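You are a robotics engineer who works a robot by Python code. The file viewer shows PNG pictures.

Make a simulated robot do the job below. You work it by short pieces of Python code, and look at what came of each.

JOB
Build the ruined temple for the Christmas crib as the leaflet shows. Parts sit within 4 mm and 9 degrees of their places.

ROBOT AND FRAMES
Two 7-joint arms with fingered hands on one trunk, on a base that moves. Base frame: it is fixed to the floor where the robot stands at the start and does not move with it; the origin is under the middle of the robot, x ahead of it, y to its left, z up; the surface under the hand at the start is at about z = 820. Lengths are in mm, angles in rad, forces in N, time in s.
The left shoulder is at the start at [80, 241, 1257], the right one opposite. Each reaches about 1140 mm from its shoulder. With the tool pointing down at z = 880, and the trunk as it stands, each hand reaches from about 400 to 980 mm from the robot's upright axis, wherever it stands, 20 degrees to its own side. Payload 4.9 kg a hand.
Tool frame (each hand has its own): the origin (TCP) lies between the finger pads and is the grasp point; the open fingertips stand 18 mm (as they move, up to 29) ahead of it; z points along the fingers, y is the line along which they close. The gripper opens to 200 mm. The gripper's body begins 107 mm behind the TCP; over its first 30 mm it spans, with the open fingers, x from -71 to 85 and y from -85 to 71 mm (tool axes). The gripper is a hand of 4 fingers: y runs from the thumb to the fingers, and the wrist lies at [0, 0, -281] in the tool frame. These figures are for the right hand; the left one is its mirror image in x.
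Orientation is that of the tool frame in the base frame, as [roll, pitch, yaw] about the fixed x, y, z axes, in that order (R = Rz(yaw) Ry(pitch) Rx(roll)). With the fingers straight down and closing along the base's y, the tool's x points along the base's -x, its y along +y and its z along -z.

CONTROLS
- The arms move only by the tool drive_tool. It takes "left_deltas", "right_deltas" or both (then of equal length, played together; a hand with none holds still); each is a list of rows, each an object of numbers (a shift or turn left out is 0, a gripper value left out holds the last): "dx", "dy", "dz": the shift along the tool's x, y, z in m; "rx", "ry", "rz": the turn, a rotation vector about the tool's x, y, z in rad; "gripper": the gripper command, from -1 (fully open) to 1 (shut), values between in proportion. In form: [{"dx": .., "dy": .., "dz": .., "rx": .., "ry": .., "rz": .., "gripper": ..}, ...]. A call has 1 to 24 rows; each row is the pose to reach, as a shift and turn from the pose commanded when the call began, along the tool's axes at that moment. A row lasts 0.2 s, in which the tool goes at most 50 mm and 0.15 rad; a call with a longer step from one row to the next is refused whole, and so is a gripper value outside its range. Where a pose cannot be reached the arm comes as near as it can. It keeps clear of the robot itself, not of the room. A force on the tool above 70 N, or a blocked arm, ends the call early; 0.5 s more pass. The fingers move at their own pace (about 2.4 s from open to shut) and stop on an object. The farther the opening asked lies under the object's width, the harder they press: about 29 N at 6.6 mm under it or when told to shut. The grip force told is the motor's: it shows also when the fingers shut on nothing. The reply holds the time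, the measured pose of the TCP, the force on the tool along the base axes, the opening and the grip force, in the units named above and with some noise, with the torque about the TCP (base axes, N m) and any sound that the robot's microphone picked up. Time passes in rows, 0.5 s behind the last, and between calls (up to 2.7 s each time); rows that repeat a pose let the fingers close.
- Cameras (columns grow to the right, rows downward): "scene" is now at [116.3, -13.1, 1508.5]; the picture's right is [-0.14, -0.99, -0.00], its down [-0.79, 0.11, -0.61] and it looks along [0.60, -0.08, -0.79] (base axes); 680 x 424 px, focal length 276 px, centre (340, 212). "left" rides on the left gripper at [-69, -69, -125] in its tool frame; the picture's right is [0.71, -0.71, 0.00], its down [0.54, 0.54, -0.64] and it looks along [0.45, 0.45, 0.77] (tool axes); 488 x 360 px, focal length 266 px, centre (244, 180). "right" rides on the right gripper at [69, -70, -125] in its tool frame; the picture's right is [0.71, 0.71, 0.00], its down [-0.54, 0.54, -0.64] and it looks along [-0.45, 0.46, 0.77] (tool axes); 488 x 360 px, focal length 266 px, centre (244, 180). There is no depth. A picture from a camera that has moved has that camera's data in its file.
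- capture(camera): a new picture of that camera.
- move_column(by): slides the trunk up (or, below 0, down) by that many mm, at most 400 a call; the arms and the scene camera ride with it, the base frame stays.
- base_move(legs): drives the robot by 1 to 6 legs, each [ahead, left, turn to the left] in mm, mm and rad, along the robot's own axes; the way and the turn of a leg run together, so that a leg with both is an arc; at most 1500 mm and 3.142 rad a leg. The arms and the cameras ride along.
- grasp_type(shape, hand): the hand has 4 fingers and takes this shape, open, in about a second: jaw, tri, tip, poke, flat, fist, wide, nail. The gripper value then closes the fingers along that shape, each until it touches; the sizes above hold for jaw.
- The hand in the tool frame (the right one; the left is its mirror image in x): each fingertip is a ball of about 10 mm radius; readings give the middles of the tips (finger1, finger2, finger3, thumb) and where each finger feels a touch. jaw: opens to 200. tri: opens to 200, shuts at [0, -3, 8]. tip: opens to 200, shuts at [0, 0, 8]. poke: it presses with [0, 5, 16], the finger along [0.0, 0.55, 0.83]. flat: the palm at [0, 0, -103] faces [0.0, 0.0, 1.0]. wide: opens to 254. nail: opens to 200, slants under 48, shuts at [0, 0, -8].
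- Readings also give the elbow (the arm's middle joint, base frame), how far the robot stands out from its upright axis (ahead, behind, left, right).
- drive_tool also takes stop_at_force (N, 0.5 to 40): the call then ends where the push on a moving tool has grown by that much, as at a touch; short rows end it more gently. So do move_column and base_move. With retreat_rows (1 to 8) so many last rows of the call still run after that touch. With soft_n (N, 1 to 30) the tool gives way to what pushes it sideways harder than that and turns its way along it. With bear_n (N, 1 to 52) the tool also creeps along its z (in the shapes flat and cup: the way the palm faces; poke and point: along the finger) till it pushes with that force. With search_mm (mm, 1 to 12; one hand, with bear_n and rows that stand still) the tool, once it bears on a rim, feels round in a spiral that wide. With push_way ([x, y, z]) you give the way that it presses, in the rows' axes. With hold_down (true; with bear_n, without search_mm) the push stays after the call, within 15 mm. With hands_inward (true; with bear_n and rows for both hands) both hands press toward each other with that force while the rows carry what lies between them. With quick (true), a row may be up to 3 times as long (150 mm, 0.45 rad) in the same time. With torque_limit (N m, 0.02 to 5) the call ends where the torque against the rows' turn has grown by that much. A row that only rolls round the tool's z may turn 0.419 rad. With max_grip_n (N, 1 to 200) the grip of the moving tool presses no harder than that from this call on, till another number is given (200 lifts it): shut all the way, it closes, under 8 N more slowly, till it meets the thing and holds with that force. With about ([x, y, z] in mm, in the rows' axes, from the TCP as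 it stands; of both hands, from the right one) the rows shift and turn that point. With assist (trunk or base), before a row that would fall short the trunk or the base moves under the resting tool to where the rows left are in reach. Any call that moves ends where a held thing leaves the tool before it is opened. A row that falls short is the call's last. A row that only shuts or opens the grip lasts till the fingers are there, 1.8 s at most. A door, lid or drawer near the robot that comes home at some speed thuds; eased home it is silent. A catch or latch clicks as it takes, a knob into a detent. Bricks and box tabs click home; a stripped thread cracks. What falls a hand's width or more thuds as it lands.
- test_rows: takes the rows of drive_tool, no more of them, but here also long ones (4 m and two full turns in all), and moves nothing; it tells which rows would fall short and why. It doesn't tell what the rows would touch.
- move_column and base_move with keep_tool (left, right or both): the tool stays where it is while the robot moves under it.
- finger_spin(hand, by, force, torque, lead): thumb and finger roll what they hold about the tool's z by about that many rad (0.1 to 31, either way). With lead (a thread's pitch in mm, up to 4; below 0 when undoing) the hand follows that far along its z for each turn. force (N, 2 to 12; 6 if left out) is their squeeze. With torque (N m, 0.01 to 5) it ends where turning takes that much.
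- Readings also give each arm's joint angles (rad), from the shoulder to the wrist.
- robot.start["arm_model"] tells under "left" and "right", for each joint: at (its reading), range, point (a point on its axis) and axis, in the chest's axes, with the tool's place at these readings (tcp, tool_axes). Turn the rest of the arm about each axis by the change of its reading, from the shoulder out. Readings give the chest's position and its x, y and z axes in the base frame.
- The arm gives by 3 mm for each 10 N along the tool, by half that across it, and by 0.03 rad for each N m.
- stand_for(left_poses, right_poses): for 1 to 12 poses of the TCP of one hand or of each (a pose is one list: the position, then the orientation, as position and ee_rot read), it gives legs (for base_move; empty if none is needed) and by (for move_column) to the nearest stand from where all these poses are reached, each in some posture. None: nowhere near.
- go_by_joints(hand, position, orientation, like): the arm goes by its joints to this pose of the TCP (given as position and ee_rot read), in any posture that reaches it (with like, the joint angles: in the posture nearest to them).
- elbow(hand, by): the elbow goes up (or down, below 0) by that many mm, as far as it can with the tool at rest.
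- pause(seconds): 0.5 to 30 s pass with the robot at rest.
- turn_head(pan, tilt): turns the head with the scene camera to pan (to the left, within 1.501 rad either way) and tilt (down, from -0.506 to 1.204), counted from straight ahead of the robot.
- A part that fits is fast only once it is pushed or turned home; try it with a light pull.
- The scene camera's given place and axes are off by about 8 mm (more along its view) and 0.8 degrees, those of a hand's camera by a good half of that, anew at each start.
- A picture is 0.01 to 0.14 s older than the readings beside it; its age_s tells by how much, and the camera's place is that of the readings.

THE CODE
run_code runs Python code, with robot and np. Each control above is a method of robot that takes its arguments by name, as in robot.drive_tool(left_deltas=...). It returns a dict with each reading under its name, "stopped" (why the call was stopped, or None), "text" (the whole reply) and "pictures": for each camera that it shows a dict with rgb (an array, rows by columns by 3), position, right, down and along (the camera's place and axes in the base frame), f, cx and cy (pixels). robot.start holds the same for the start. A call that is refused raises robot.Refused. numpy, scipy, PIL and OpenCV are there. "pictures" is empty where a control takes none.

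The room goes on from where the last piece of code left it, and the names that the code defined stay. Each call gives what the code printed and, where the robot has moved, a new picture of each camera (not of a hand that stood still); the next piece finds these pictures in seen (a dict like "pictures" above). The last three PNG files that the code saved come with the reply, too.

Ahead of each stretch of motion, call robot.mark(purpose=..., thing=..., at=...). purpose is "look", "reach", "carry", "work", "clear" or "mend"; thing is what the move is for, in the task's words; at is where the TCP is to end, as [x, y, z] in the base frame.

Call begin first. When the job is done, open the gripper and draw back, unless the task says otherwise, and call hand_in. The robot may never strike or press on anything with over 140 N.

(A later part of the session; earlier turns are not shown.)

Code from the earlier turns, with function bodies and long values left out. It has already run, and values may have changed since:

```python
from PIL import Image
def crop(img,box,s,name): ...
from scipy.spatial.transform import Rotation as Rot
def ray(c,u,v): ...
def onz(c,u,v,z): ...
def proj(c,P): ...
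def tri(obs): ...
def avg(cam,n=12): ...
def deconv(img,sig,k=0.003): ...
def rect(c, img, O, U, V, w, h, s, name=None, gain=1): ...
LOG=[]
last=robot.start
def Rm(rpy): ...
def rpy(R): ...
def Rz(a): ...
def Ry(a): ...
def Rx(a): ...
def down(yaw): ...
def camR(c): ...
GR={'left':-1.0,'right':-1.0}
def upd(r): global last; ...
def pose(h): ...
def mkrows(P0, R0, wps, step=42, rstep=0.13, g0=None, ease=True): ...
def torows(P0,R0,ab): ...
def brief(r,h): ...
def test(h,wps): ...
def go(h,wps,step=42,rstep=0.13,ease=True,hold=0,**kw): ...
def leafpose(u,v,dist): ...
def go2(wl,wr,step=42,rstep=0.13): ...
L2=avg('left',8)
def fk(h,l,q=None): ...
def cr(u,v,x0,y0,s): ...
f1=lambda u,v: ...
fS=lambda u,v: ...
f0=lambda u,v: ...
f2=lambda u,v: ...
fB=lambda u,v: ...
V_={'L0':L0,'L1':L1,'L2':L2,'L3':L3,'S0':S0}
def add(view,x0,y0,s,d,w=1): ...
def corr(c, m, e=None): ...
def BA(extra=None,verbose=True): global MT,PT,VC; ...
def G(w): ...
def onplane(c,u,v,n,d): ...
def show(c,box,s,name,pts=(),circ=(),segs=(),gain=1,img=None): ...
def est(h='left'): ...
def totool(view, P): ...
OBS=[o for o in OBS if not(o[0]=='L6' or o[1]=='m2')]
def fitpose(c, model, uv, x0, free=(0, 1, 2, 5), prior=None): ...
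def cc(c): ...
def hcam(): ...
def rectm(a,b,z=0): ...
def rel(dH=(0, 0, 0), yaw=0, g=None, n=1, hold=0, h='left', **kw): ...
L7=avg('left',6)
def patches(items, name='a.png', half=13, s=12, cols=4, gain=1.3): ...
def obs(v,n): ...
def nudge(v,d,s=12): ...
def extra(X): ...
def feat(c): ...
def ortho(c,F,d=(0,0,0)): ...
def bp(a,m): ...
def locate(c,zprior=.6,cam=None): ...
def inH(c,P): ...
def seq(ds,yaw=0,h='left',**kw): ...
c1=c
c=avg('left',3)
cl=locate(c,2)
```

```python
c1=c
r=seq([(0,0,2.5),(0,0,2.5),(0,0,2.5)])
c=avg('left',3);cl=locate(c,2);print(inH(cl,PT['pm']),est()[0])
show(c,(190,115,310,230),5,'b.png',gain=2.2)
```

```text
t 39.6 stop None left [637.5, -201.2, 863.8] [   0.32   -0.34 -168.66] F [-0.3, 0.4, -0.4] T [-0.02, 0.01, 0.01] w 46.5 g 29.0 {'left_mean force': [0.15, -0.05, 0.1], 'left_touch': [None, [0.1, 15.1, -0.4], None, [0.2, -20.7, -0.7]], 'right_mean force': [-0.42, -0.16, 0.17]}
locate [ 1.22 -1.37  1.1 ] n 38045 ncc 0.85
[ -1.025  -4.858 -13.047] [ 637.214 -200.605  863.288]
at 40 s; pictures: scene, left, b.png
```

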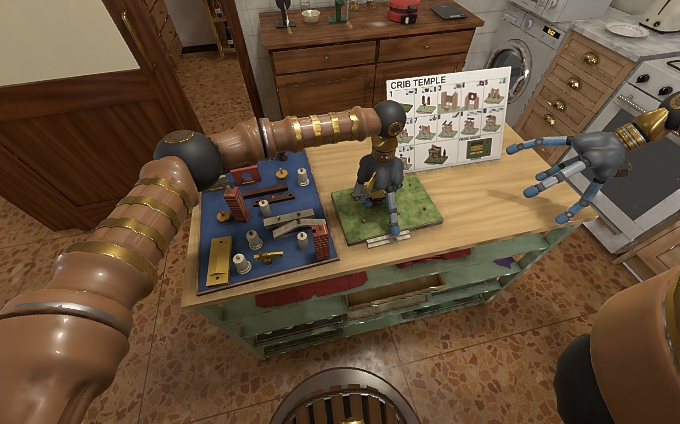

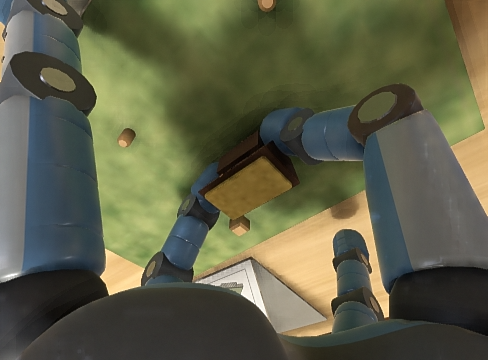

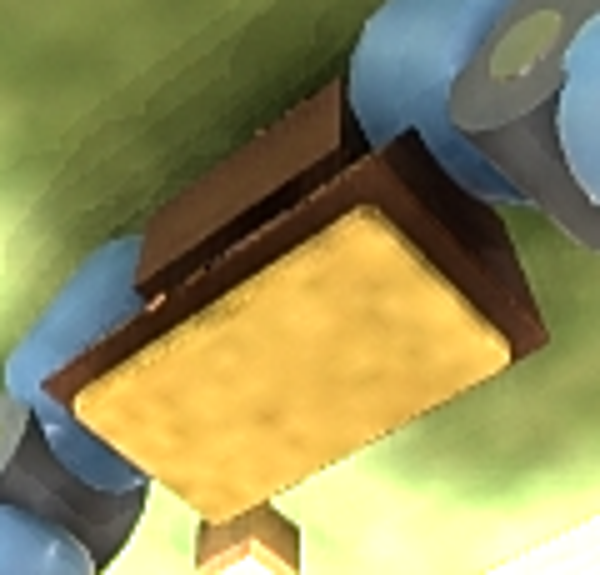

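```python
def zat(c,u,v,xy):
    d=ray(c,u,v);t=((np.array(xy[:2])-c['position'][:2])@d[:2])/(d[:2]@d[:2]);P=c['position']+t*d;return P[2].round(1),np.linalg.norm(P[:2]-xy[:2]).round(1)
for n,uv in(('st1',cr(997,120,200,30,8)),('st4',cr(643,778,200,30,8)),('red1',cr(569,922,200,30,8)),('rb1',cr(45,885,200,30,8)),('rb2',cr(195,930,200,30,8))):
    print(n,zat(VC['L5'],*uv,PT[n]))
print(zat(VC['L1'],*cr(540,97,60,0,4),PT['ar4']),zat(VC['L3'],*cr(107,313,60,0,4),PT['ar1']),zat(VC['L3'],*cr(375,208,60,0,4),PT['pA2']))
for l in LOG[-9:]: print(l['clock'],l['left_position'],l['left_contact_force'],l.get('left_mean force'),l['left_ft_torque'],(fk('left',dict(l,**{'chest position':[5,-4,1258]}))[0]).round(1))
```

```text
st1 (np.float64(826.8), np.float64(0.4))
st4 (np.float64(820.8), np.float64(0.3))
red1 (np.float64(825.1), np.float64(1.1))
rb1 (np.float64(822.1), np.float64(0.2))
rb2 (np.float64(820.9), np.float64(0.0))
(np.float64(823.4), np.float64(0.6)) (np.float64(820.5), np.float64(0.3)) (np.float64(824.3), np.float64(0.2))
31.4 [638.9, -199.9, 869.1] [-0.4, 0.4, 3.0] None [0.04, 0.06, 0.03] [ 635.7 -198.   871.4]
32.9 [639.9, -198.9, 867.3] [-1.6, 2.8, 16.1] [-0.78, 2.17, 12.47] [0.14, 0.03, 0.04] [ 637.3 -198.5  869. ]
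33.8 [639.9, -199.0, 867.6] [-1.2, 3.7, 9.7] [-0.62, 3.59, 10.16] [0.11, 0.02, -0.01] [ 637.2 -198.9  870.2]
34.8 [639.0, -198.7, 871.7] [-0.4, 1.6, -0.2] [-0.22, 0.05, -0.7] [0.05, 0.01, 0.01] [ 635.7 -198.2  873.3]
35.6 [637.7, -200.0, 868.2] [0.6, 3.7, 15.8] None [0.1, 0.02, -0.06] [ 635.9 -199.3  868.8]
37.1 [638.4, -198.6, 856.9] [-1.5, 6.8, 19.1] [-0.51, 4.01, 20.57] [0.47, 0.08, 0.0] [ 635.7 -200.4  859.3]
38.0 [637.9, -199.0, 857.2] [-0.4, 3.7, 5.2] [-0.9, 4.02, 4.96] [0.15, 0.02, -0.05] [ 634.7 -199.2  860.2]
38.9 [638.4, -199.1, 859.5] [-0.1, 2.7, -0.9] [-0.24, 2.91, -1.42] [0.03, -0.03, -0.05] [ 634.2 -199.   861.1]
39.6 [637.5, -201.2, 863.8] [-0.3, 0.4, -0.4] [0.15, -0.05, 0.1] [-0.02, 0.01, 0.01] [ 634.5 -199.4  865. ]
at 40 s; pictures: none, as the robot has not moved
```

```python
robot.mark(purpose='work',thing='manger onto its peg',at=[638,-199,858])
r=seq([(-.2,-.8,4),(-.4,-1.6,8),(-.4,-1.6,7),(-.4,-1.6,3),(-.4,-1.6,-1),(-.4,-1.6,-5),(-.4,-1.6,-8),(-.4,-1.6,-11),(-.4,-1.6,-11),(-.4,-1.6,-11)])
c=avg('left',3);cl=locate(c,2);print(inH(cl,PT['pm']),est()[0])
show(c,(190,115,310,230),5,'b.png',gain=2.2)
```

```text
t 41.7 stop None left [639.4, -198.4, 857.1] [  -0.09   -0.34 -168.6 ] F [-1.1, 1.6, 13.5] T [0.31, 0.03, 0.01] w 46.6 g 29.2 {'left_mean force': [-2.33, 1.25, 12.89], 'left_touch': [None, [0.0, 16.1, 0.4], None, [0.1, -21.5, 4.5]], 'right_mean force': [-0.41, 0.39, 0.46]}
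locate [ 0.92 -2.45  0.15] n 36577 ncc 0.85
[ 0.061 -2.275 -7.58 ] [ 638.351 -197.526  857.589]
at 42 s; pictures: scene, left, b.png
```

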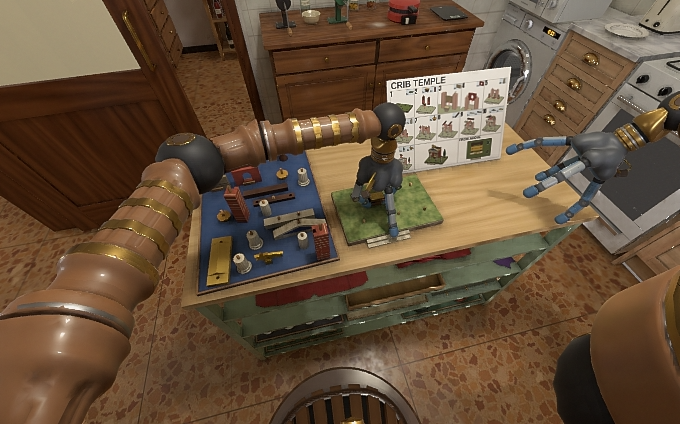

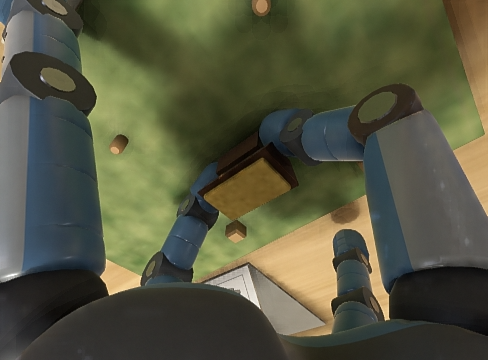

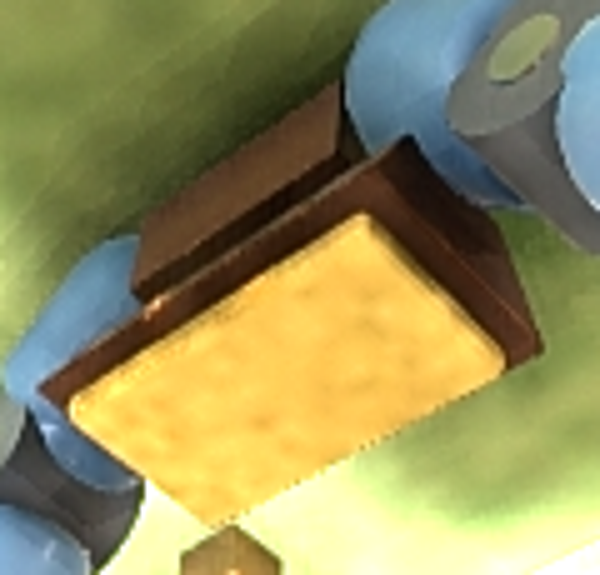

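```python
pB=onz(VC['S0'],*cr(815,652,185,115,6),969);print(pB)
robot.mark(purpose='clear',thing='manger',at=[639,-198,900])
r=seq([(0,0,5),(0,0,5,G(76)),(0,0,5,G(76)),(0,0,5,G(76))])
print(last['left_fingertips'])
robot.mark(purpose='reach',thing='brick pier',at=[float(pB[0]),float(pB[1]),940])
P,R=pose('left')
r=go('left',[(P+[0,0,50],R),((580,-140,1010),down(-171)),((pB[0]+6,pB[1]-6,1020),down(-174))])
r=upd(robot.grasp_type(shape='jaw',hand='left'));GR['left']=-1;brief(r,'left')
L8=avg('left',6);V_['L8']=L8
show(L8,(170,20,330,170),8,'a.png',gain=1.5)
```

```text
[498.092 -18.512 969.   ]
t 44.4 stop None left [639.7, -200.7, 863.8] [   0.21   -0.06 -168.71] F [0.7, -1.6, 15.5] T [-0.15, -0.02, -0.01] w 86.8 g 0.1 {'left_mean force': [0.1, -1.66, 8.7], 'left_touch': [None, [0.9, 52.4, 20.4], None, [1.3, -58.4, 20.6]], 'right_mean force': [-0.11, -0.13, 0.11]}
[[-145.8, 0.6, -13.1], [-0.8, 52.6, 8.2], [146.5, -0.7, -13.6], [0.1, -54.8, 9.5]]
t 46.7 stop None left [504.1, -22.9, 1011.5] [  -0.02    0.29 -173.98] F [-0.2, -0.2, -0.2] T [-0.04, 0.01, 0.0] w 76.0 g 0.1 {}
t 47.6 stop None left [504.5, -22.9, 1011.9] [  -0.09    0.17 -173.98] F [-0.4, 0.1, -0.6] T [0.01, -0.03, -0.01] w 192.5 g 0.1 {}
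at 48 s; pictures: scene, left, a.png
```

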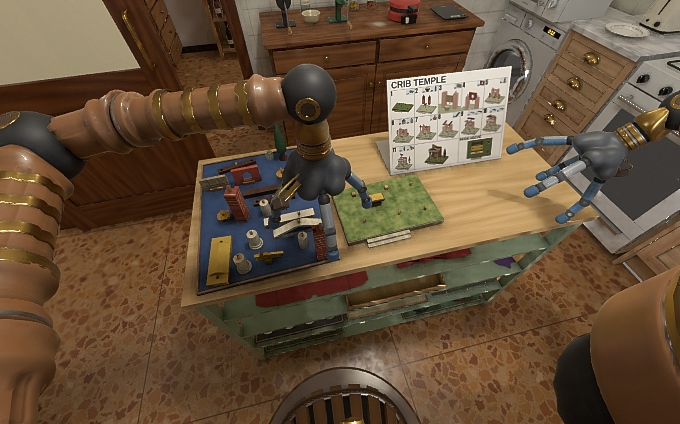

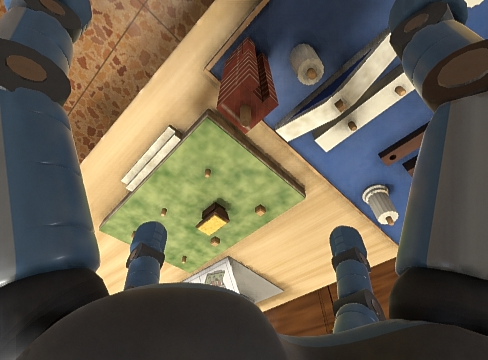

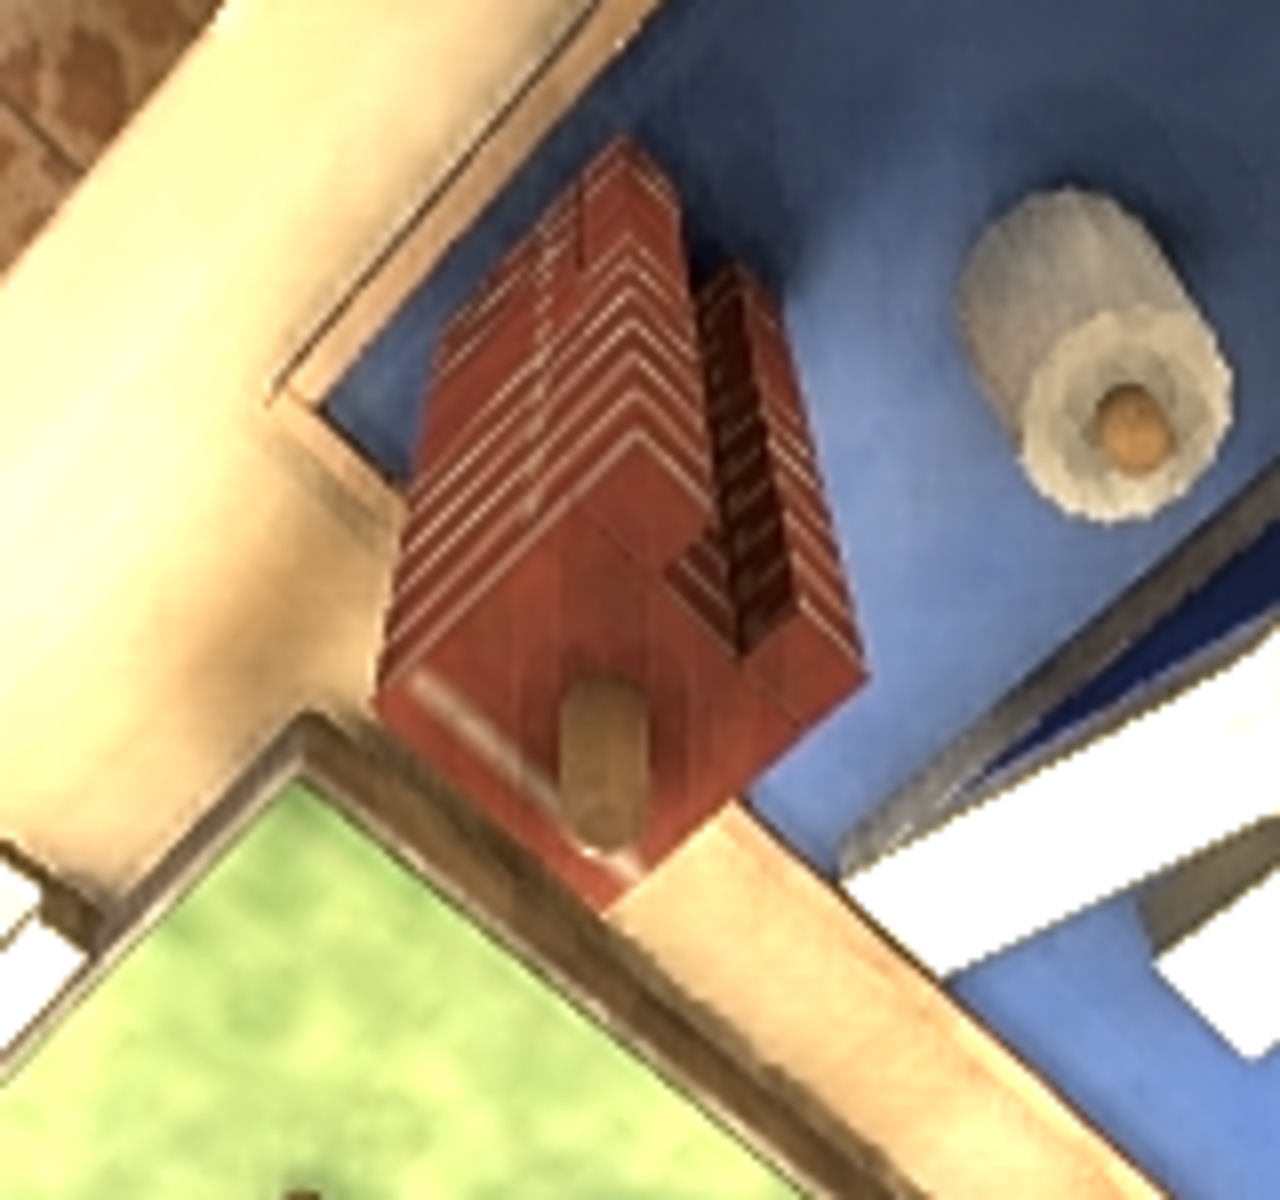

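```python
c8=locate(L8,1)
def plane(c,z,box,pts): return np.array([onz(c,*cr(u,v,*box),z) for u,v in pts])
q=plane(c8,943.9,(170,20,8),[(636,443),(869,679),(604,914),(374,703),(714,527),(661,576),(742,657),(797,611)]);print(q)
print(plane(c8,822.5,(170,20,8),[(622,133),(441,330)]),plane(c8,968.8,(170,20,8),[(603,826)]))
print(np.linalg.norm(q[:4]-np.roll(q[:4],1,0),axis=1),np.degrees(np.arctan2(*(q[1]-q[0]+q[2]-q[3])[1::-1])),np.degrees(np.arctan2(*(q[0]-q[3]+q[1]-q[2])[1::-1])),q[:4].mean(0))
ns='drumB colC ped arp1 arp2 bAh2 p1 c1 c2 c3 cy bBL'.split()
patches([(n,L8['img'],*proj(c8,PT[n])) for n in ns],gain=0,half=12,s=10,cols=6)
```

```text
locate [ 0.76 -3.36 -2.26] n 61669 ncc 0.94
[[480.709  -2.177 943.9  ]
 [511.791   1.408 943.9  ]
 [515.719 -33.976 943.9  ]
 [484.054 -36.681 943.9  ]
 [490.985  -1.306 943.9  ]
 [491.536  -7.799 943.9  ]
 [502.467  -6.645 943.9  ]
 [502.086  -0.029 943.9  ]]
[[480.516  -2.149 822.5  ]
 [483.921 -37.124 822.5  ]] [[497.714 -19.686 968.8  ]]
[34.666 31.288 35.601 31.78 ] 5.725081514312391 95.94155255859658 [498.068 -17.857 943.9  ]
at 48 s; pictures: a.png
```

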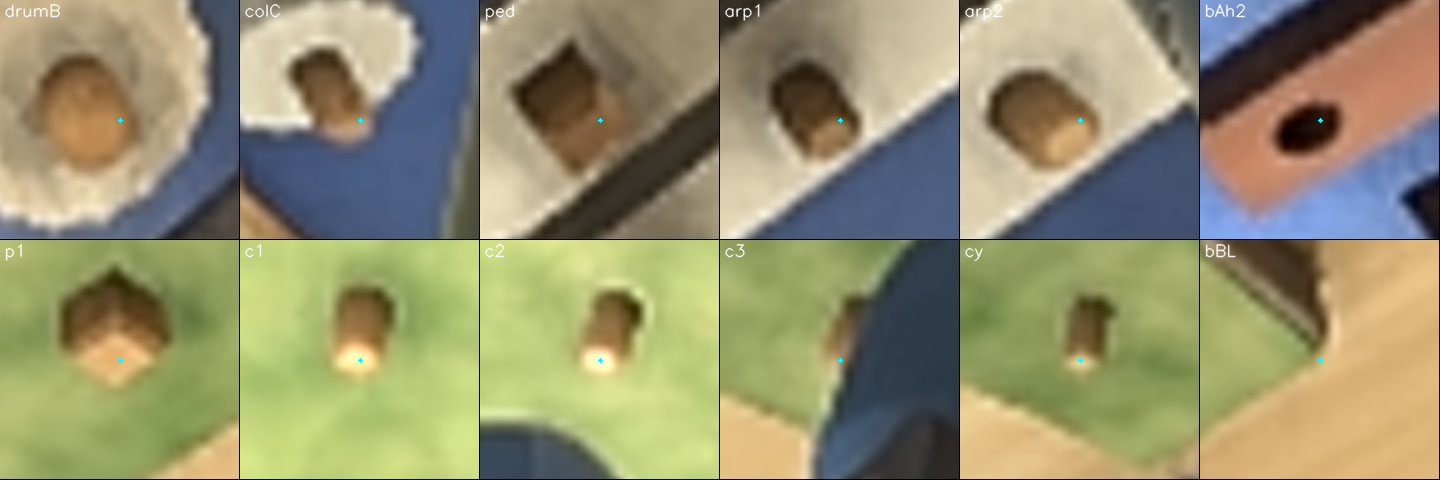

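```python
def addoff(v,c,d,s=10,w=1):
    for n,(a,b) in d.items():
        u=proj(c,PT[n]);OBS.append((v,n,u[0]+a/s,u[1]+b/s,w))
addoff('L8',c8,dict(drumB=(-27,14),colC=(-7,7),arp1=(-8,15),arp2=(-14,22),bAh2=(-12,9),p1=(-6,0),c1=(-4,-1),c2=(-2,-1),cy=(-2,2),bBL=(-3,-6)))
add('L8',170,20,8,dict(bFL=(301,778),pBp=(603,826)));add('S0',185,115,6,dict(pBp=(814,652)),.7)
BA(extra,verbose=False)
for n in 'p1 p2 pm c1 c2 c3 cy drumB arp1 bFL pBp'.split(): print(n,PT[n].round(1))
```

```text
L [-0.311  1.391  2.284  0.469 -0.319 -0.001] sd [0.621 2.104 2.536 0.083 0.1   0.086]
S [-1.726 -1.463  1.231 -0.097 -0.039  0.622] sd [2.752 3.057 3.03  0.185 0.179 0.122]
L0 [ 0.01  -0.31   0.447 -0.006  0.006  0.006] rms 0.15 []
L1 [ 0.318  0.302  0.911  0.001 -0.007  0.025] rms 0.37 [('st2', [-1.1, 0.1]), ('pA4', [-1.4, 0.6])]
L2 [-0.348  0.021  0.784 -0.012 -0.006  0.01 ] rms 0.12 []
L3 [ 0.497  0.209  0.535  0.    -0.018  0.012] rms 0.32 [('red1', [-1.3, 0.0])]
L4 [-0.03   0.145 -0.059  0.003  0.006  0.004] rms 0.38 []
L5 [-0.797 -0.19  -0.836  0.009 -0.012 -0.038] rms 0.24 []
L7 [ 0.074  0.399 -0.951  0.012  0.005 -0.005] rms 0.13 []
L8 [ 0.174 -0.642 -0.962 -0.011  0.025 -0.019] rms 0.2 []
S0 [ 0.039  0.032  0.007  0.002  0.    -0.002] rms 0.31 [('capB', [-1.2, -0.6])]
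p1 [ 682.4 -136.3  849.7]
p2 [ 695.2 -245.9  849.7]
pm [ 638.7 -196.8  849.7]
c1 [ 575.9 -148.6  850. ]
c2 [ 588.2 -257.9  850.1]
c3 [ 592.6 -341.   850. ]
cy [ 697.4 -329.1  850.1]
drumB [534.5  34.1 883.2]
arp1 [632.4  40.8 851.6]
bFL [517.1 -93.2 833.2]
pBp [497.6 -17.4 969.2]
at 48 s; pictures: none, as the robot has not moved
```

```python
OBS=[o for o in OBS if o[1]!='bFL']
BA(extra,verbose=False)
ZB=float(PT['bBL'][2]);print(ZB);REF=ortho(VC['L2'],feat(L2))
locate(L8,1);locate(L7,1)
c8=VC['L8'];zt=PT['pA1'][2]
q=plane(c8,zt,(170,20,8),[(636,443),(869,679),(604,914),(374,703)]);print(zt,q,q.mean(0),PT['pBp'])
print(plane(c8,822.5,(170,20,8),[(622,133),(441,330)]))
cB=q.mean(0)
robot.mark(purpose='reach',thing='brick pier',at=[float(cB[0]),float(cB[1]),935])
r=go('left',[((cB[0],cB[1],1000),down(-174.2),G(62)),((cB[0],cB[1],975),down(-174.2),G(62))],step=2.2,ease=False) if False else None
P,R=pose('left');Rg=down(-174.2)
ab=[(P+(np.array([cB[0],cB[1],975])-P)*t,Rg,G(60)) for t in np.linspace(0,1,10)[1:]]+[(np.array([cB[0],cB[1],z]),Rg,G(60)) for z in(968,958,946,937,935,935)]
r=upd(robot.drive_tool(left_deltas=torows(P,R,ab)));GR['left']=G(60);brief(r,'left');print(r['left_fingertips'])
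c=avg('left',4);show(c,(150,40,340,240),6,'a.png',gain=1.6)
```

```text
L [-0.312  1.422  2.24   0.468 -0.319 -0.002] sd [0.62  2.104 2.536 0.083 0.1   0.086]
S [-1.842 -1.25   1.208 -0.083 -0.032  0.63 ] sd [2.755 3.064 3.029 0.185 0.179 0.122]
L0 [ 0.01  -0.306  0.446 -0.006  0.006  0.005] rms 0.15 []
L1 [ 0.316  0.291  0.916  0.001 -0.007  0.025] rms 0.37 [('st2', [-1.1, 0.1]), ('pA4', [-1.4, 0.6])]
L2 [-0.348  0.03   0.78  -0.012 -0.006  0.01 ] rms 0.12 []
L3 [ 0.495  0.214  0.538  0.    -0.018  0.012] rms 0.32 [('red1', [-1.3, 0.0])]
L4 [-0.028  0.147 -0.059  0.003  0.006  0.004] rms 0.38 []
L5 [-0.796 -0.188 -0.834  0.009 -0.012 -0.038] rms 0.24 []
L7 [ 0.068  0.403 -0.949  0.012  0.005 -0.005] rms 0.13 []
L8 [ 0.186 -0.663 -0.965 -0.011  0.026 -0.018] rms 0.21 []
S0 [ 0.036  0.035  0.005  0.002  0.    -0.002] rms 0.31 [('capB', [-1.2, -0.6])]
836.9277050000766
locate [ 0.14 -0.78 -2.11] n 63107 ncc 0.92
locate [ 0.23  0.86 -1.26] n 48040 ncc 0.93
944.4450347526446 [[480.464   0.188 944.445]
 [511.645   3.771 944.445]
 [515.572 -31.752 944.445]
 [483.804 -34.462 944.445]] [497.871 -15.564 944.445] [497.625 -17.43  969.301]
[[480.092   0.081 822.5  ]
 [483.487 -35.046 822.5  ]]
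t 50.9 stop None left [496.4, -14.2, 936.4] [   0.15   -0.34 -174.27] F [0.4, -0.1, 0.0] T [0.04, 0.02, 0.0] w 59.8 g 0.1 {}
[[-37.8, 0.2, 6.6], [0.2, 38.5, 8.1], [38.6, -0.2, 7.1], [-0.1, -39.0, 8.0]]
at 51 s; pictures: scene, left, a.png
```

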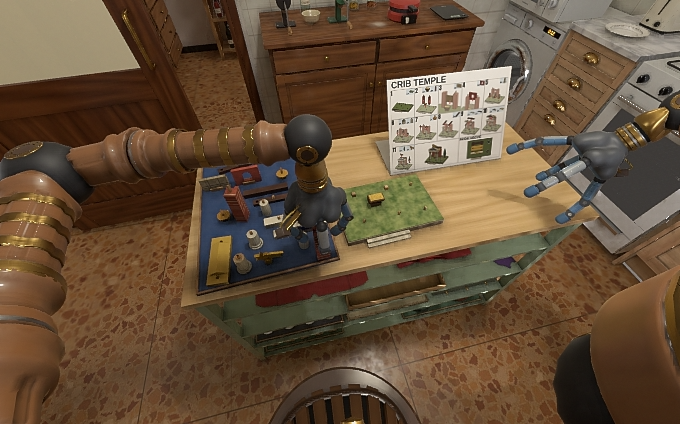

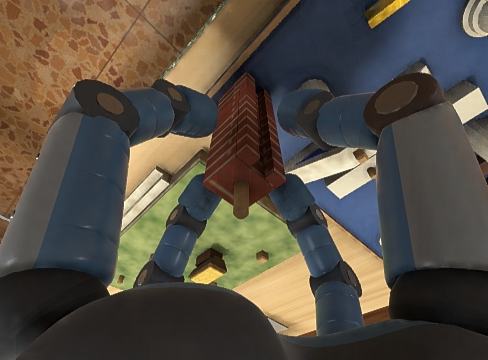

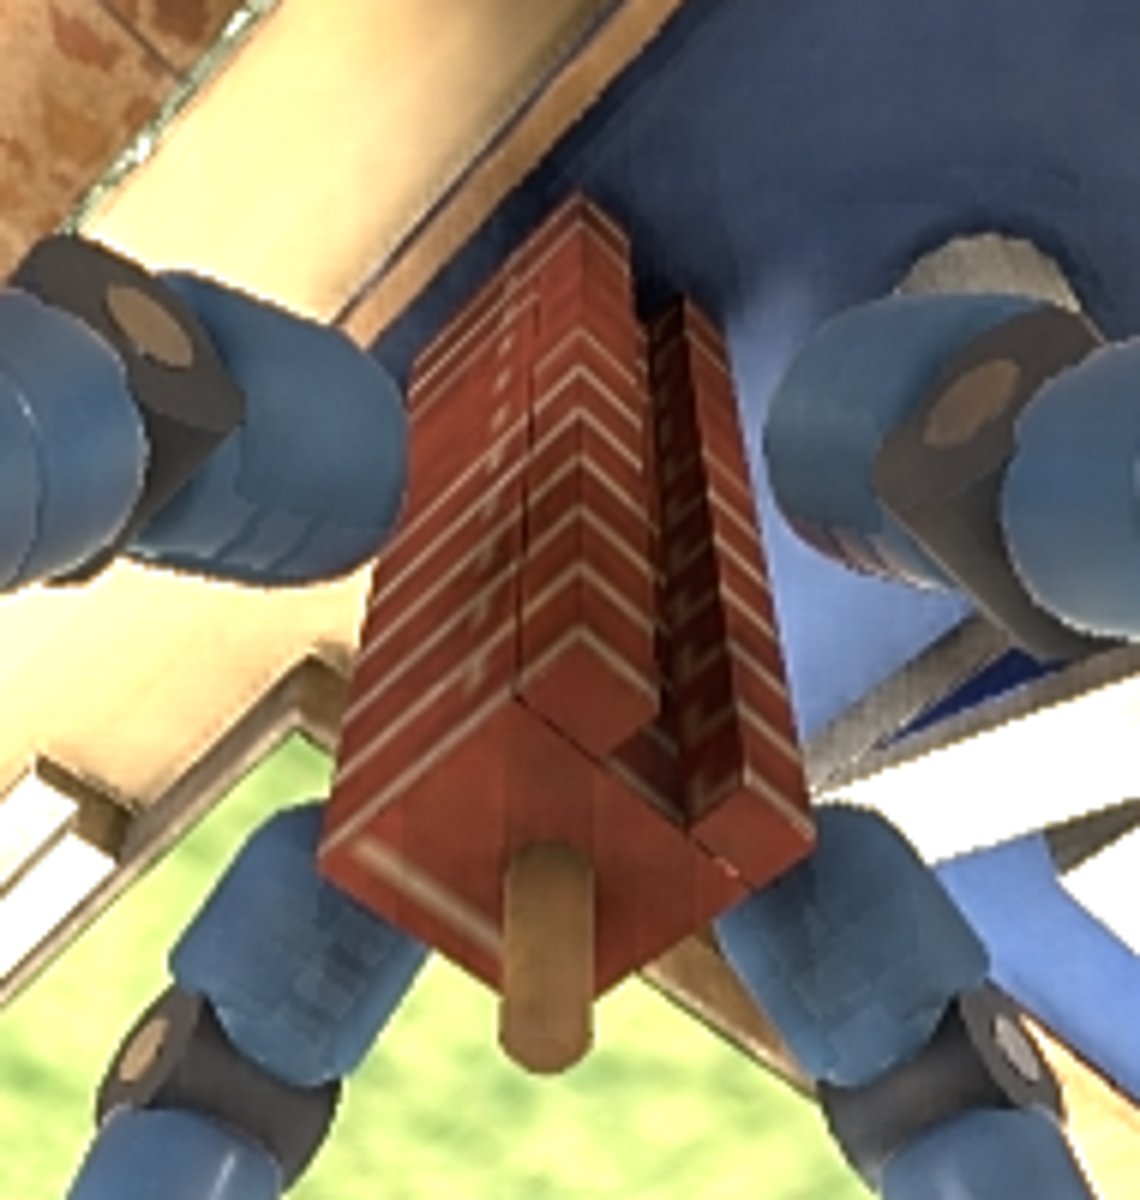

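```python
ZB=837.8;REF=ortho(VC['L2'],feat(L2));H=hcam()
PIER=dict(n=(19.4,15.7,0),r=(19.4,-15.7,0),l=(-15.7,15.7,0),f=(-15.7,-15.7,0),nb=(19.4,15.7,-122),lb=(-15.7,15.7,-122),rb=(19.4,-15.7,-122),fb=(-15.7,-15.7,-122))
def fitm(c,M,box,d,x0,**k): return fitpose(c,[M[n] for n in d],[cr(*d[n],*box) for n in d],x0,**k)
x=fitm(H,PIER,(150,40,6),dict(n=(581,642),r=(816,848),l=(317,868),nb=(581,190),lb=(413,364)),[0,0,8,0,0,270])
x=fitm(H,PIER,(150,40,6),dict(n=(581,642),r=(816,848),l=(317,868),nb=(581,190),lb=(413,364)),[0,0,8,0,0,270],free=range(6))
ctr=x[:3]+Rz(x[5])@[1.85,0,0];print(ctr)
```

```text
fit [ -1.21   4.47   8.37   0.     0.   270.04] sd [0.23 0.25 0.47 0.3 ] res [-0.2  1.  -0.2 -0.2  0.5  0.  -0.7 -0.1  0.6 -1.4]
fit [ -0.15   3.46  10.14  -0.54   0.49 269.82] sd [0.32 0.32 0.59 0.14 0.13 0.31] res [-0.   0.1  0.3 -0.1 -0.2 -0.  -0.5  0.6  0.5 -0.6]
[-0.153  1.61  10.137]
at 51 s; pictures: none, as the robot has not moved
```

```python
d=(-.8,1.8,0)
r=seq([d+(G(54),),d+(G(47),),d+(G(41),),d+(G(37),),d+(1,),d+(1,)],max_grip_n=25);print(r['left_fingertips'])
c=avg('left',4);show(c,(150,40,340,240),6,'a.png',gain=1.6)
```

```text
t 52.9 stop None left [498.3, -16.2, 934.7] [   0.15   -0.34 -174.27] F [0.0, -0.3, 0.4] T [-0.03, -0.01, 0.0] w 39.6 g 24.5 {'left_mean force': [0.19, -0.18, 0.07], 'left_touch': [[-15.9, -0.5, 5.1], [0.1, 16.3, 5.1], [15.4, 0.8, 5.2], [0.0, -19.7, 3.9]], 'right_mean force': [-0.01, -0.06, 0.01]}
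[[-21.5, -0.1, 5.4], [0.5, 22.6, 4.5], [23.5, -0.5, 5.0], [0.2, -23.8, 5.4]]
at 53 s; pictures: scene, left, a.png
```

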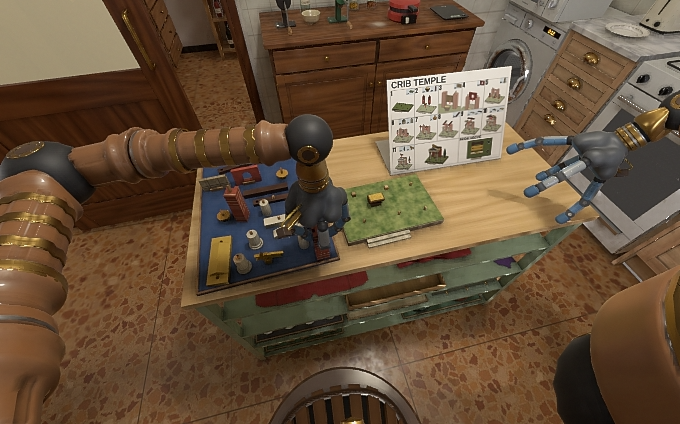

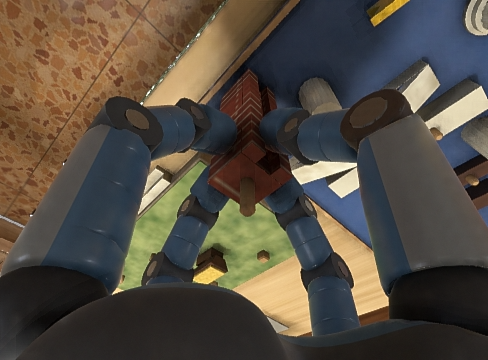

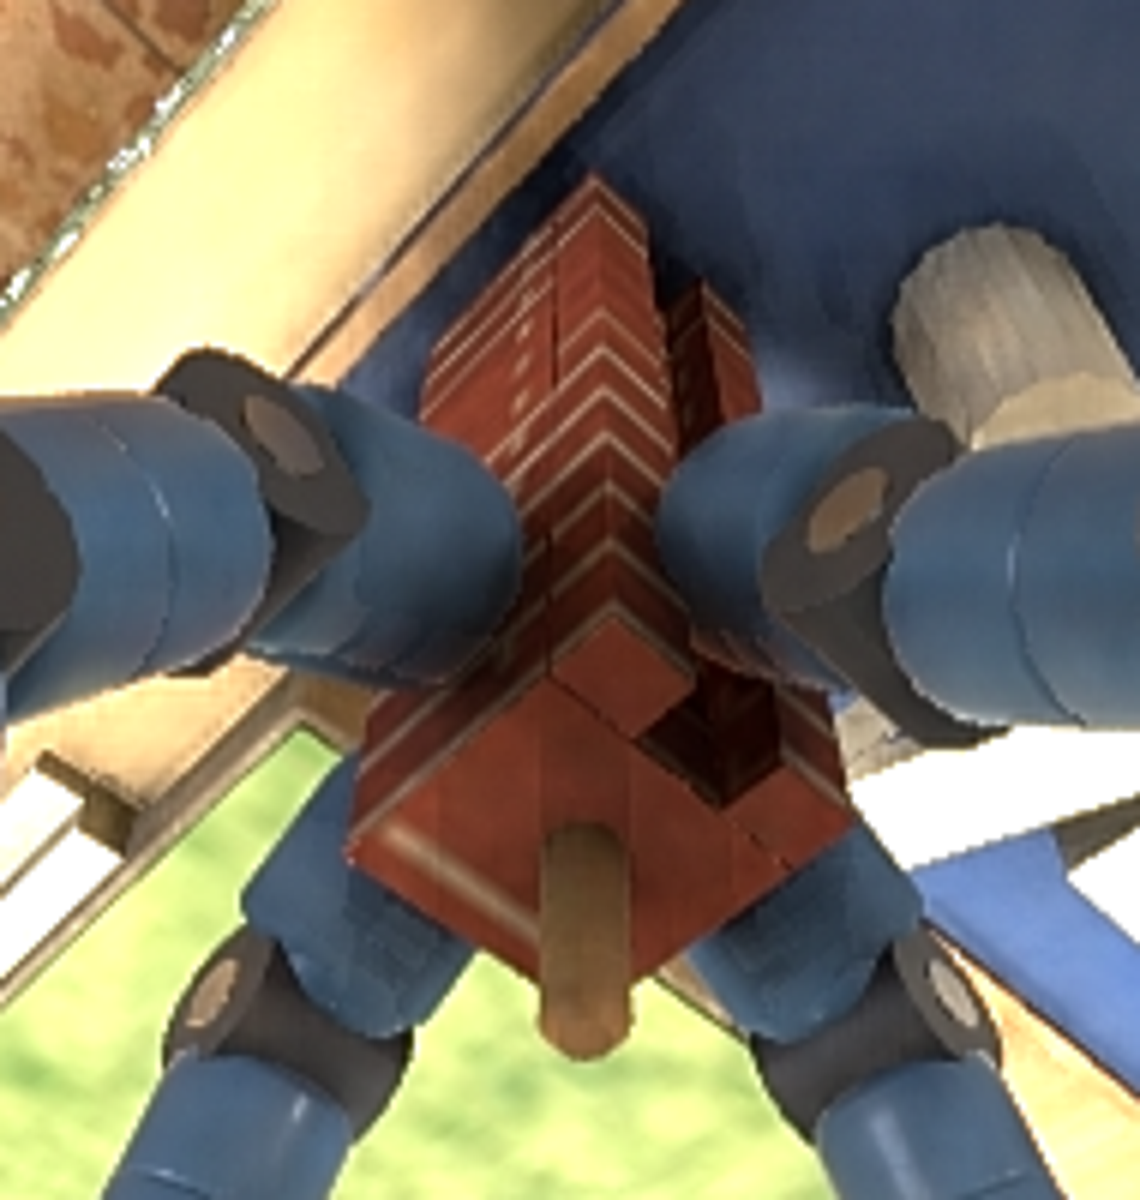

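```python
p2=PT['p2'];robot.mark(purpose='carry',thing='brick pier',at=[float(p2[0]),float(p2[1]),950])
P,R=pose('left');Rg=down(-173.5)
r=go('left',[(P+[0,0,40],R),(P+[15,-20,72],Rg),((p2[0]-15,p2[1]+12,1005),Rg),((p2[0],p2[1],990),Rg),((p2[0],p2[1],973),Rg)],step=35,hold=1)
c=avg('left',5);cl=locate(c,1);print(inH(cl,p2),est()[0]);show(c,(190,55,310,230),7,'a.png',gain=1.6)
```

```text
t 56.0 stop None left [694.5, -245.6, 972.4] [  -0.15    0.11 -173.41] F [0.3, 0.7, -0.9] T [0.05, -0.01, 0.01] w 40.1 g 25.0 {'left_touch': [[-15.3, 0.2, 5.5], [0.2, 15.9, 5.0], [16.5, -0.9, 5.3], [-0.3, -20.6, 5.0]]}
locate [ 0.85 -1.34 -0.17] n 29558 ncc 0.94
[   0.201    1.329 -123.582] [ 694.087 -244.588  972.88 ]
at 56 s; pictures: scene, left, a.png
```

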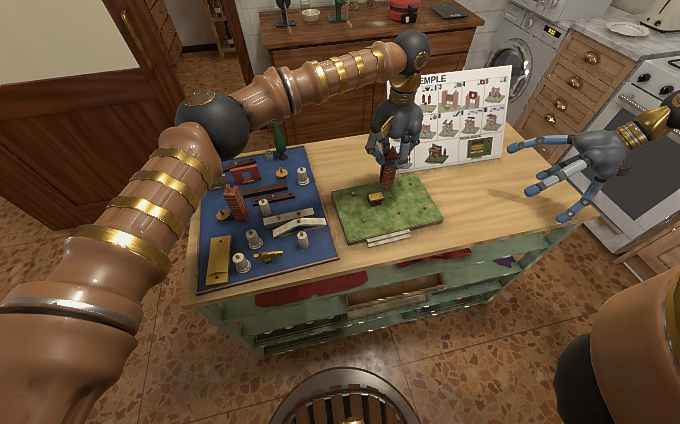

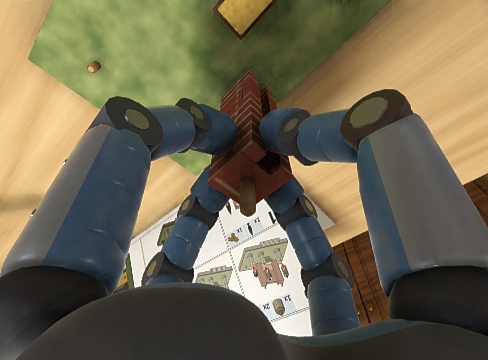

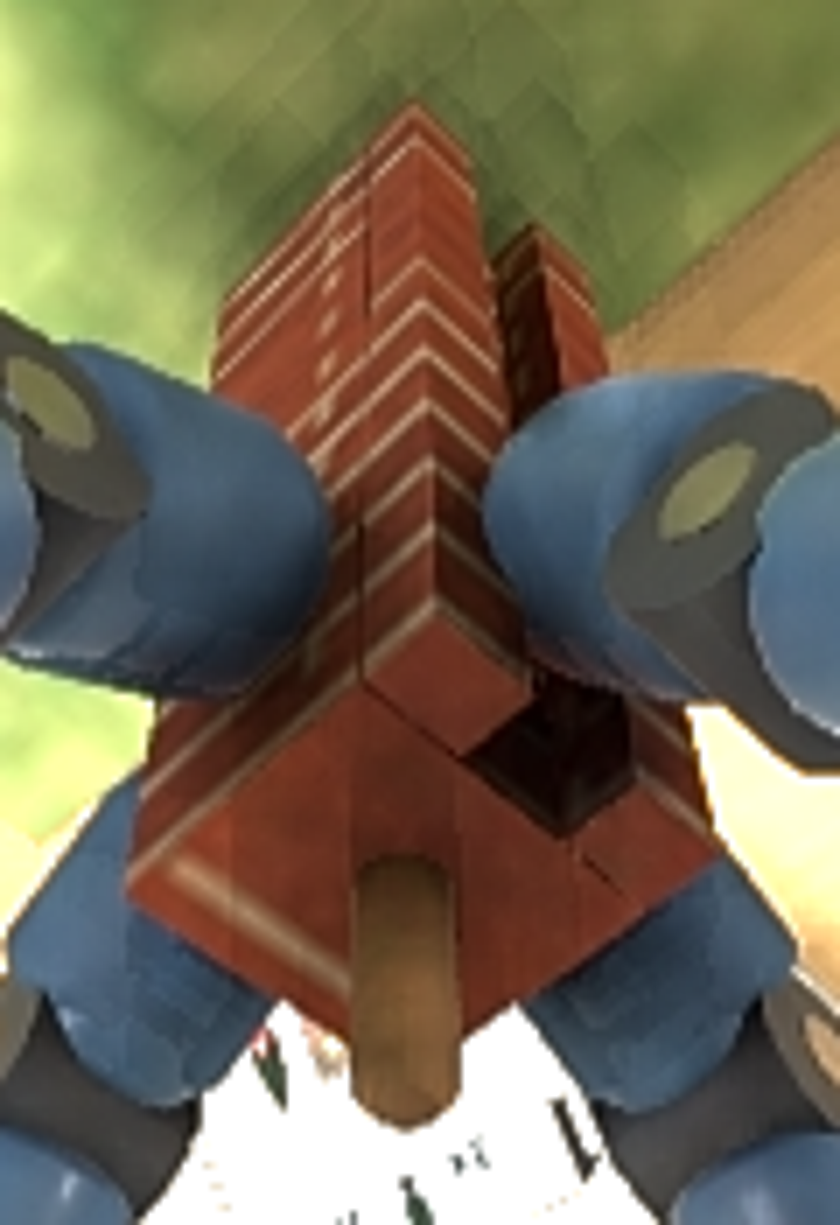

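```python
x=fitm(H,PIER,(190,55,7),dict(n=(435,611),r=(722,853),l=(123,891),nb=(412,96),lb=(220,303)),[0,0,10,0,0,270],free=range(6))
def RP(x): return Rot.from_euler('xyz',x[3:],degrees=True).as_matrix()
foot=x[:3]+RP(x)@[0,0,-122];print(foot,inH(cl,p2))
```

```text
fit [  0.17  -1.43  11.71  -0.45   0.93 271.19] sd [0.31 0.29 0.57 0.14 0.13 0.3 ] res [ 0.  -0.   0.1  0.  -0.1  0.  -0.3  0.2  0.3 -0.3]
[  -0.832    0.521 -110.266] [   0.201    1.329 -123.582]
at 56 s; pictures: none, as the robot has not moved
```

```python
def ins(dx,dy,depth,yaw=0,first=4,f=10,extra=6):
    zs=[min(2,first),first]+list(np.arange(first+4,depth+extra,4))+[depth+extra]
    return seq([(dx,dy,-z) for z in zs],yaw=yaw,stop_at_force=f)
robot.mark(purpose='work',thing='brick pier onto its peg',at=[float(p2[0]),float(p2[1]),947])
r=ins(1.0,.8,25.3,yaw=-1,first=7)
c=avg('left',3);cl=locate(c,1);print(inH(cl,p2),est()[0]);show(c,(190,55,310,230),4,'a.png',gain=1.6)
```

```text
t 57.7 stop stopped in row 6 (left hand): the force on the tool changed by as much as was asked; the commanded pose now lies on the row's line, as far along as the tool got left [693.8, -246.1, 962.5] [  -0.15    0.11 -174.33] F [0.9, 0.5, 1.1] T [0.02, -0.02, 0.0] w 40.3 g 25.5 {'left_touch': [[-14.4, -0.2, 5.7], [-0.3, 16.0, 5.2], [17.6, -0.1, 5.3], [-0.3, -20.2, 4.9]]}
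["stopped in row 6 (left hand): the force on the tool changed by as much as was asked; the commanded pose now lies on the row's line, as far along as the tool got"]
locate [ 1.85 -0.78 -0.45] n 28445 ncc 0.94
[  -1.011   -0.724 -112.336] [ 693.099 -246.097  962.53 ]
at 58 s; pictures: scene, left, a.png
```

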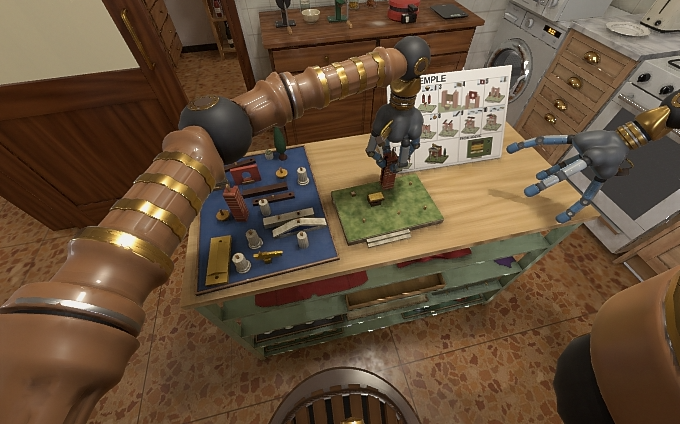

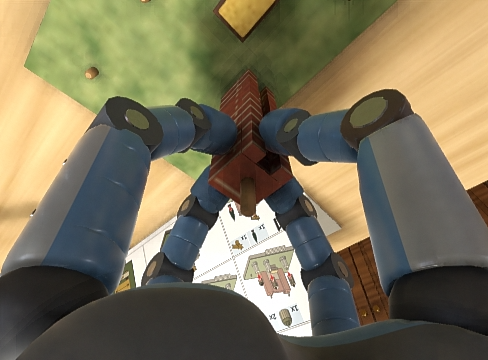

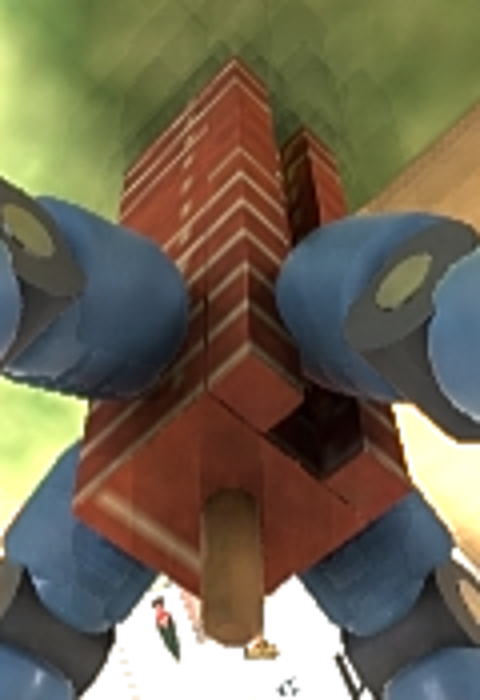

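```python
for X in(0,-1,-2):
    print(X,[((proj(H,x[:3]+RP(x)@[X,0,z])-[190,55])*7).round(0) for z in(0,22,25)])
cr_=avg('right',10)
im=deconv(cr_['img'],.9)
u=proj(cr_,PT['p2']);print(u)
show(cr_,(int(u[0])-40,int(u[1])-20,int(u[0])+40,int(u[1])+90),9,'b.png',img=im,gain=1.4)
Image.open('b.png').rotate(180).save('b.png')
show(c,(210,60,290,120),12,'a.png',gain=1.6,pts=[proj(cl,PT['p2'])])
```

```text
0 [array([404., 886.]), array([ 407., 1084.]), array([ 408., 1116.])]
-1 [array([395., 893.]), array([ 397., 1092.]), array([ 398., 1123.])]
-2 [array([386., 900.]), array([ 387., 1099.]), array([ 388., 1130.])]
[219.576 169.347]
at 58 s; pictures: b.png, a.png
```

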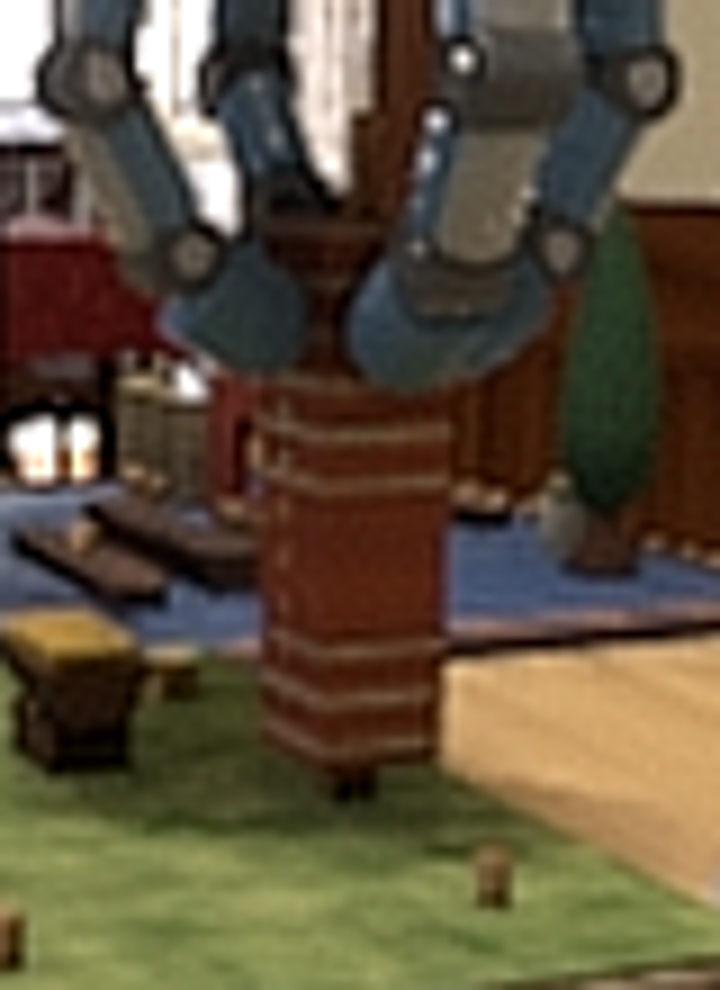

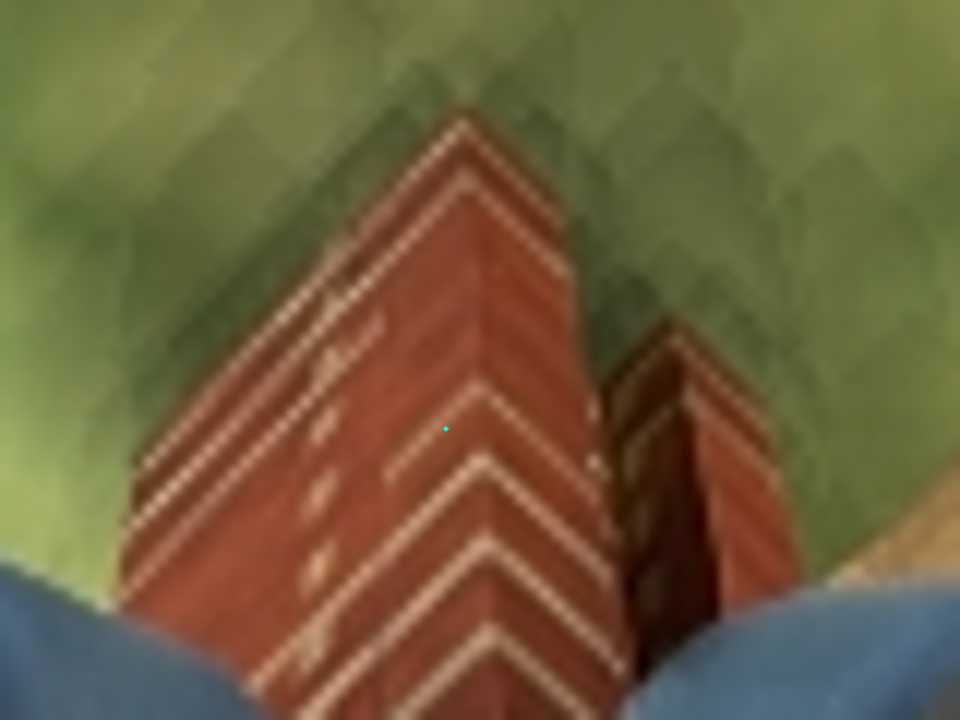

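```python
r=seq([(.4,-1.4,0)]+[(.4,-1.4,-z) for z in(2,4,7,10,13,16,19)],stop_at_force=10)
c=avg('left',3);cl=locate(c,1);print(inH(cl,p2),est()[0]);show(c,(210,60,290,120),6,'a.png',gain=1.6,pts=[proj(cl,PT['p2'])])
```

```text
t 59.3 stop stopped in row 6 (left hand): the force on the tool changed by as much as was asked; the commanded pose now lies on the row's line, as far along as the tool got left [693.0, -245.9, 960.1] [  -0.15    0.23 -174.33] F [0.1, 0.2, -0.5] T [0.02, 0.01, 0.0] w 40.3 g 25.3 {'left_touch': [[-15.3, -0.8, 5.4], [-0.1, 15.5, 4.8], [16.5, -0.2, 4.7], [0.1, -20.0, 4.5]]}
["stopped in row 6 (left hand): the force on the tool changed by as much as was asked; the commanded pose now lies on the row's line, as far along as the tool got"]
locate [ 0.5  -1.01 -0.32] n 28238 ncc 0.94
[  -1.662    0.674 -111.129] [ 692.974 -245.235  960.699]
at 59 s; pictures: scene, a.png
```

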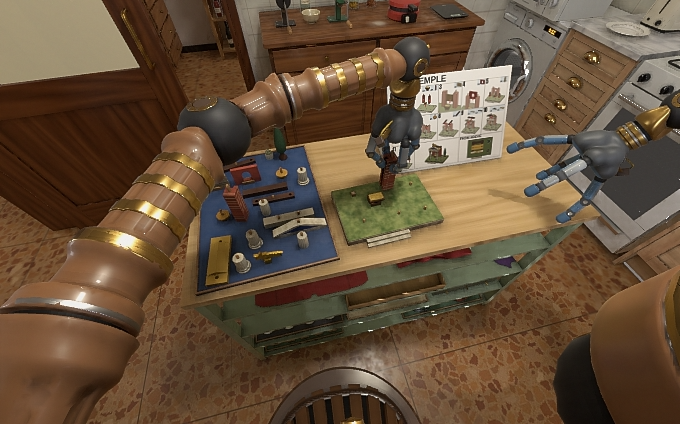

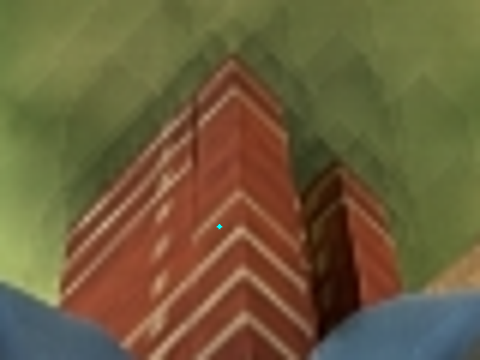

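```python
r=seq([(0,0,0)]*3,bear_n=12,search_mm=3)
c=avg('left',3);cl=locate(c,1);print(inH(cl,p2),est()[0]);show(c,(190,55,310,230),7,'a.png',gain=1.6,pts=[proj(cl,PT['p2'])])
```

```text
t 77.0 stop None left [692.6, -244.4, 949.5] [   0.09    0.29 -174.5 ] F [0.3, -1.6, 3.2] T [-0.15, 0.0, 0.0] w 40.8 g 24.7 {'left_mean force': [0.48, 0.63, 3.89], 'left_touch': [[-14.8, -2.0, 3.2], [0.1, 15.1, 4.1], [17.4, -0.9, 4.1], [-1.6, -20.9, 4.0]], 'right_mean force': [-0.01, 0.04, -0.09], 'the left tool went since the first touch': [0.2, 1.8, -0.1]}
['the left tool went since the first touch: [0.2, 1.8, -0.1]']
locate [ 2.26 -1.54  0.03] n 25980 ncc 0.94
[  -1.486    1.711 -100.069] [ 691.818 -243.503  949.678]
at 77 s; pictures: scene, left, a.png
```

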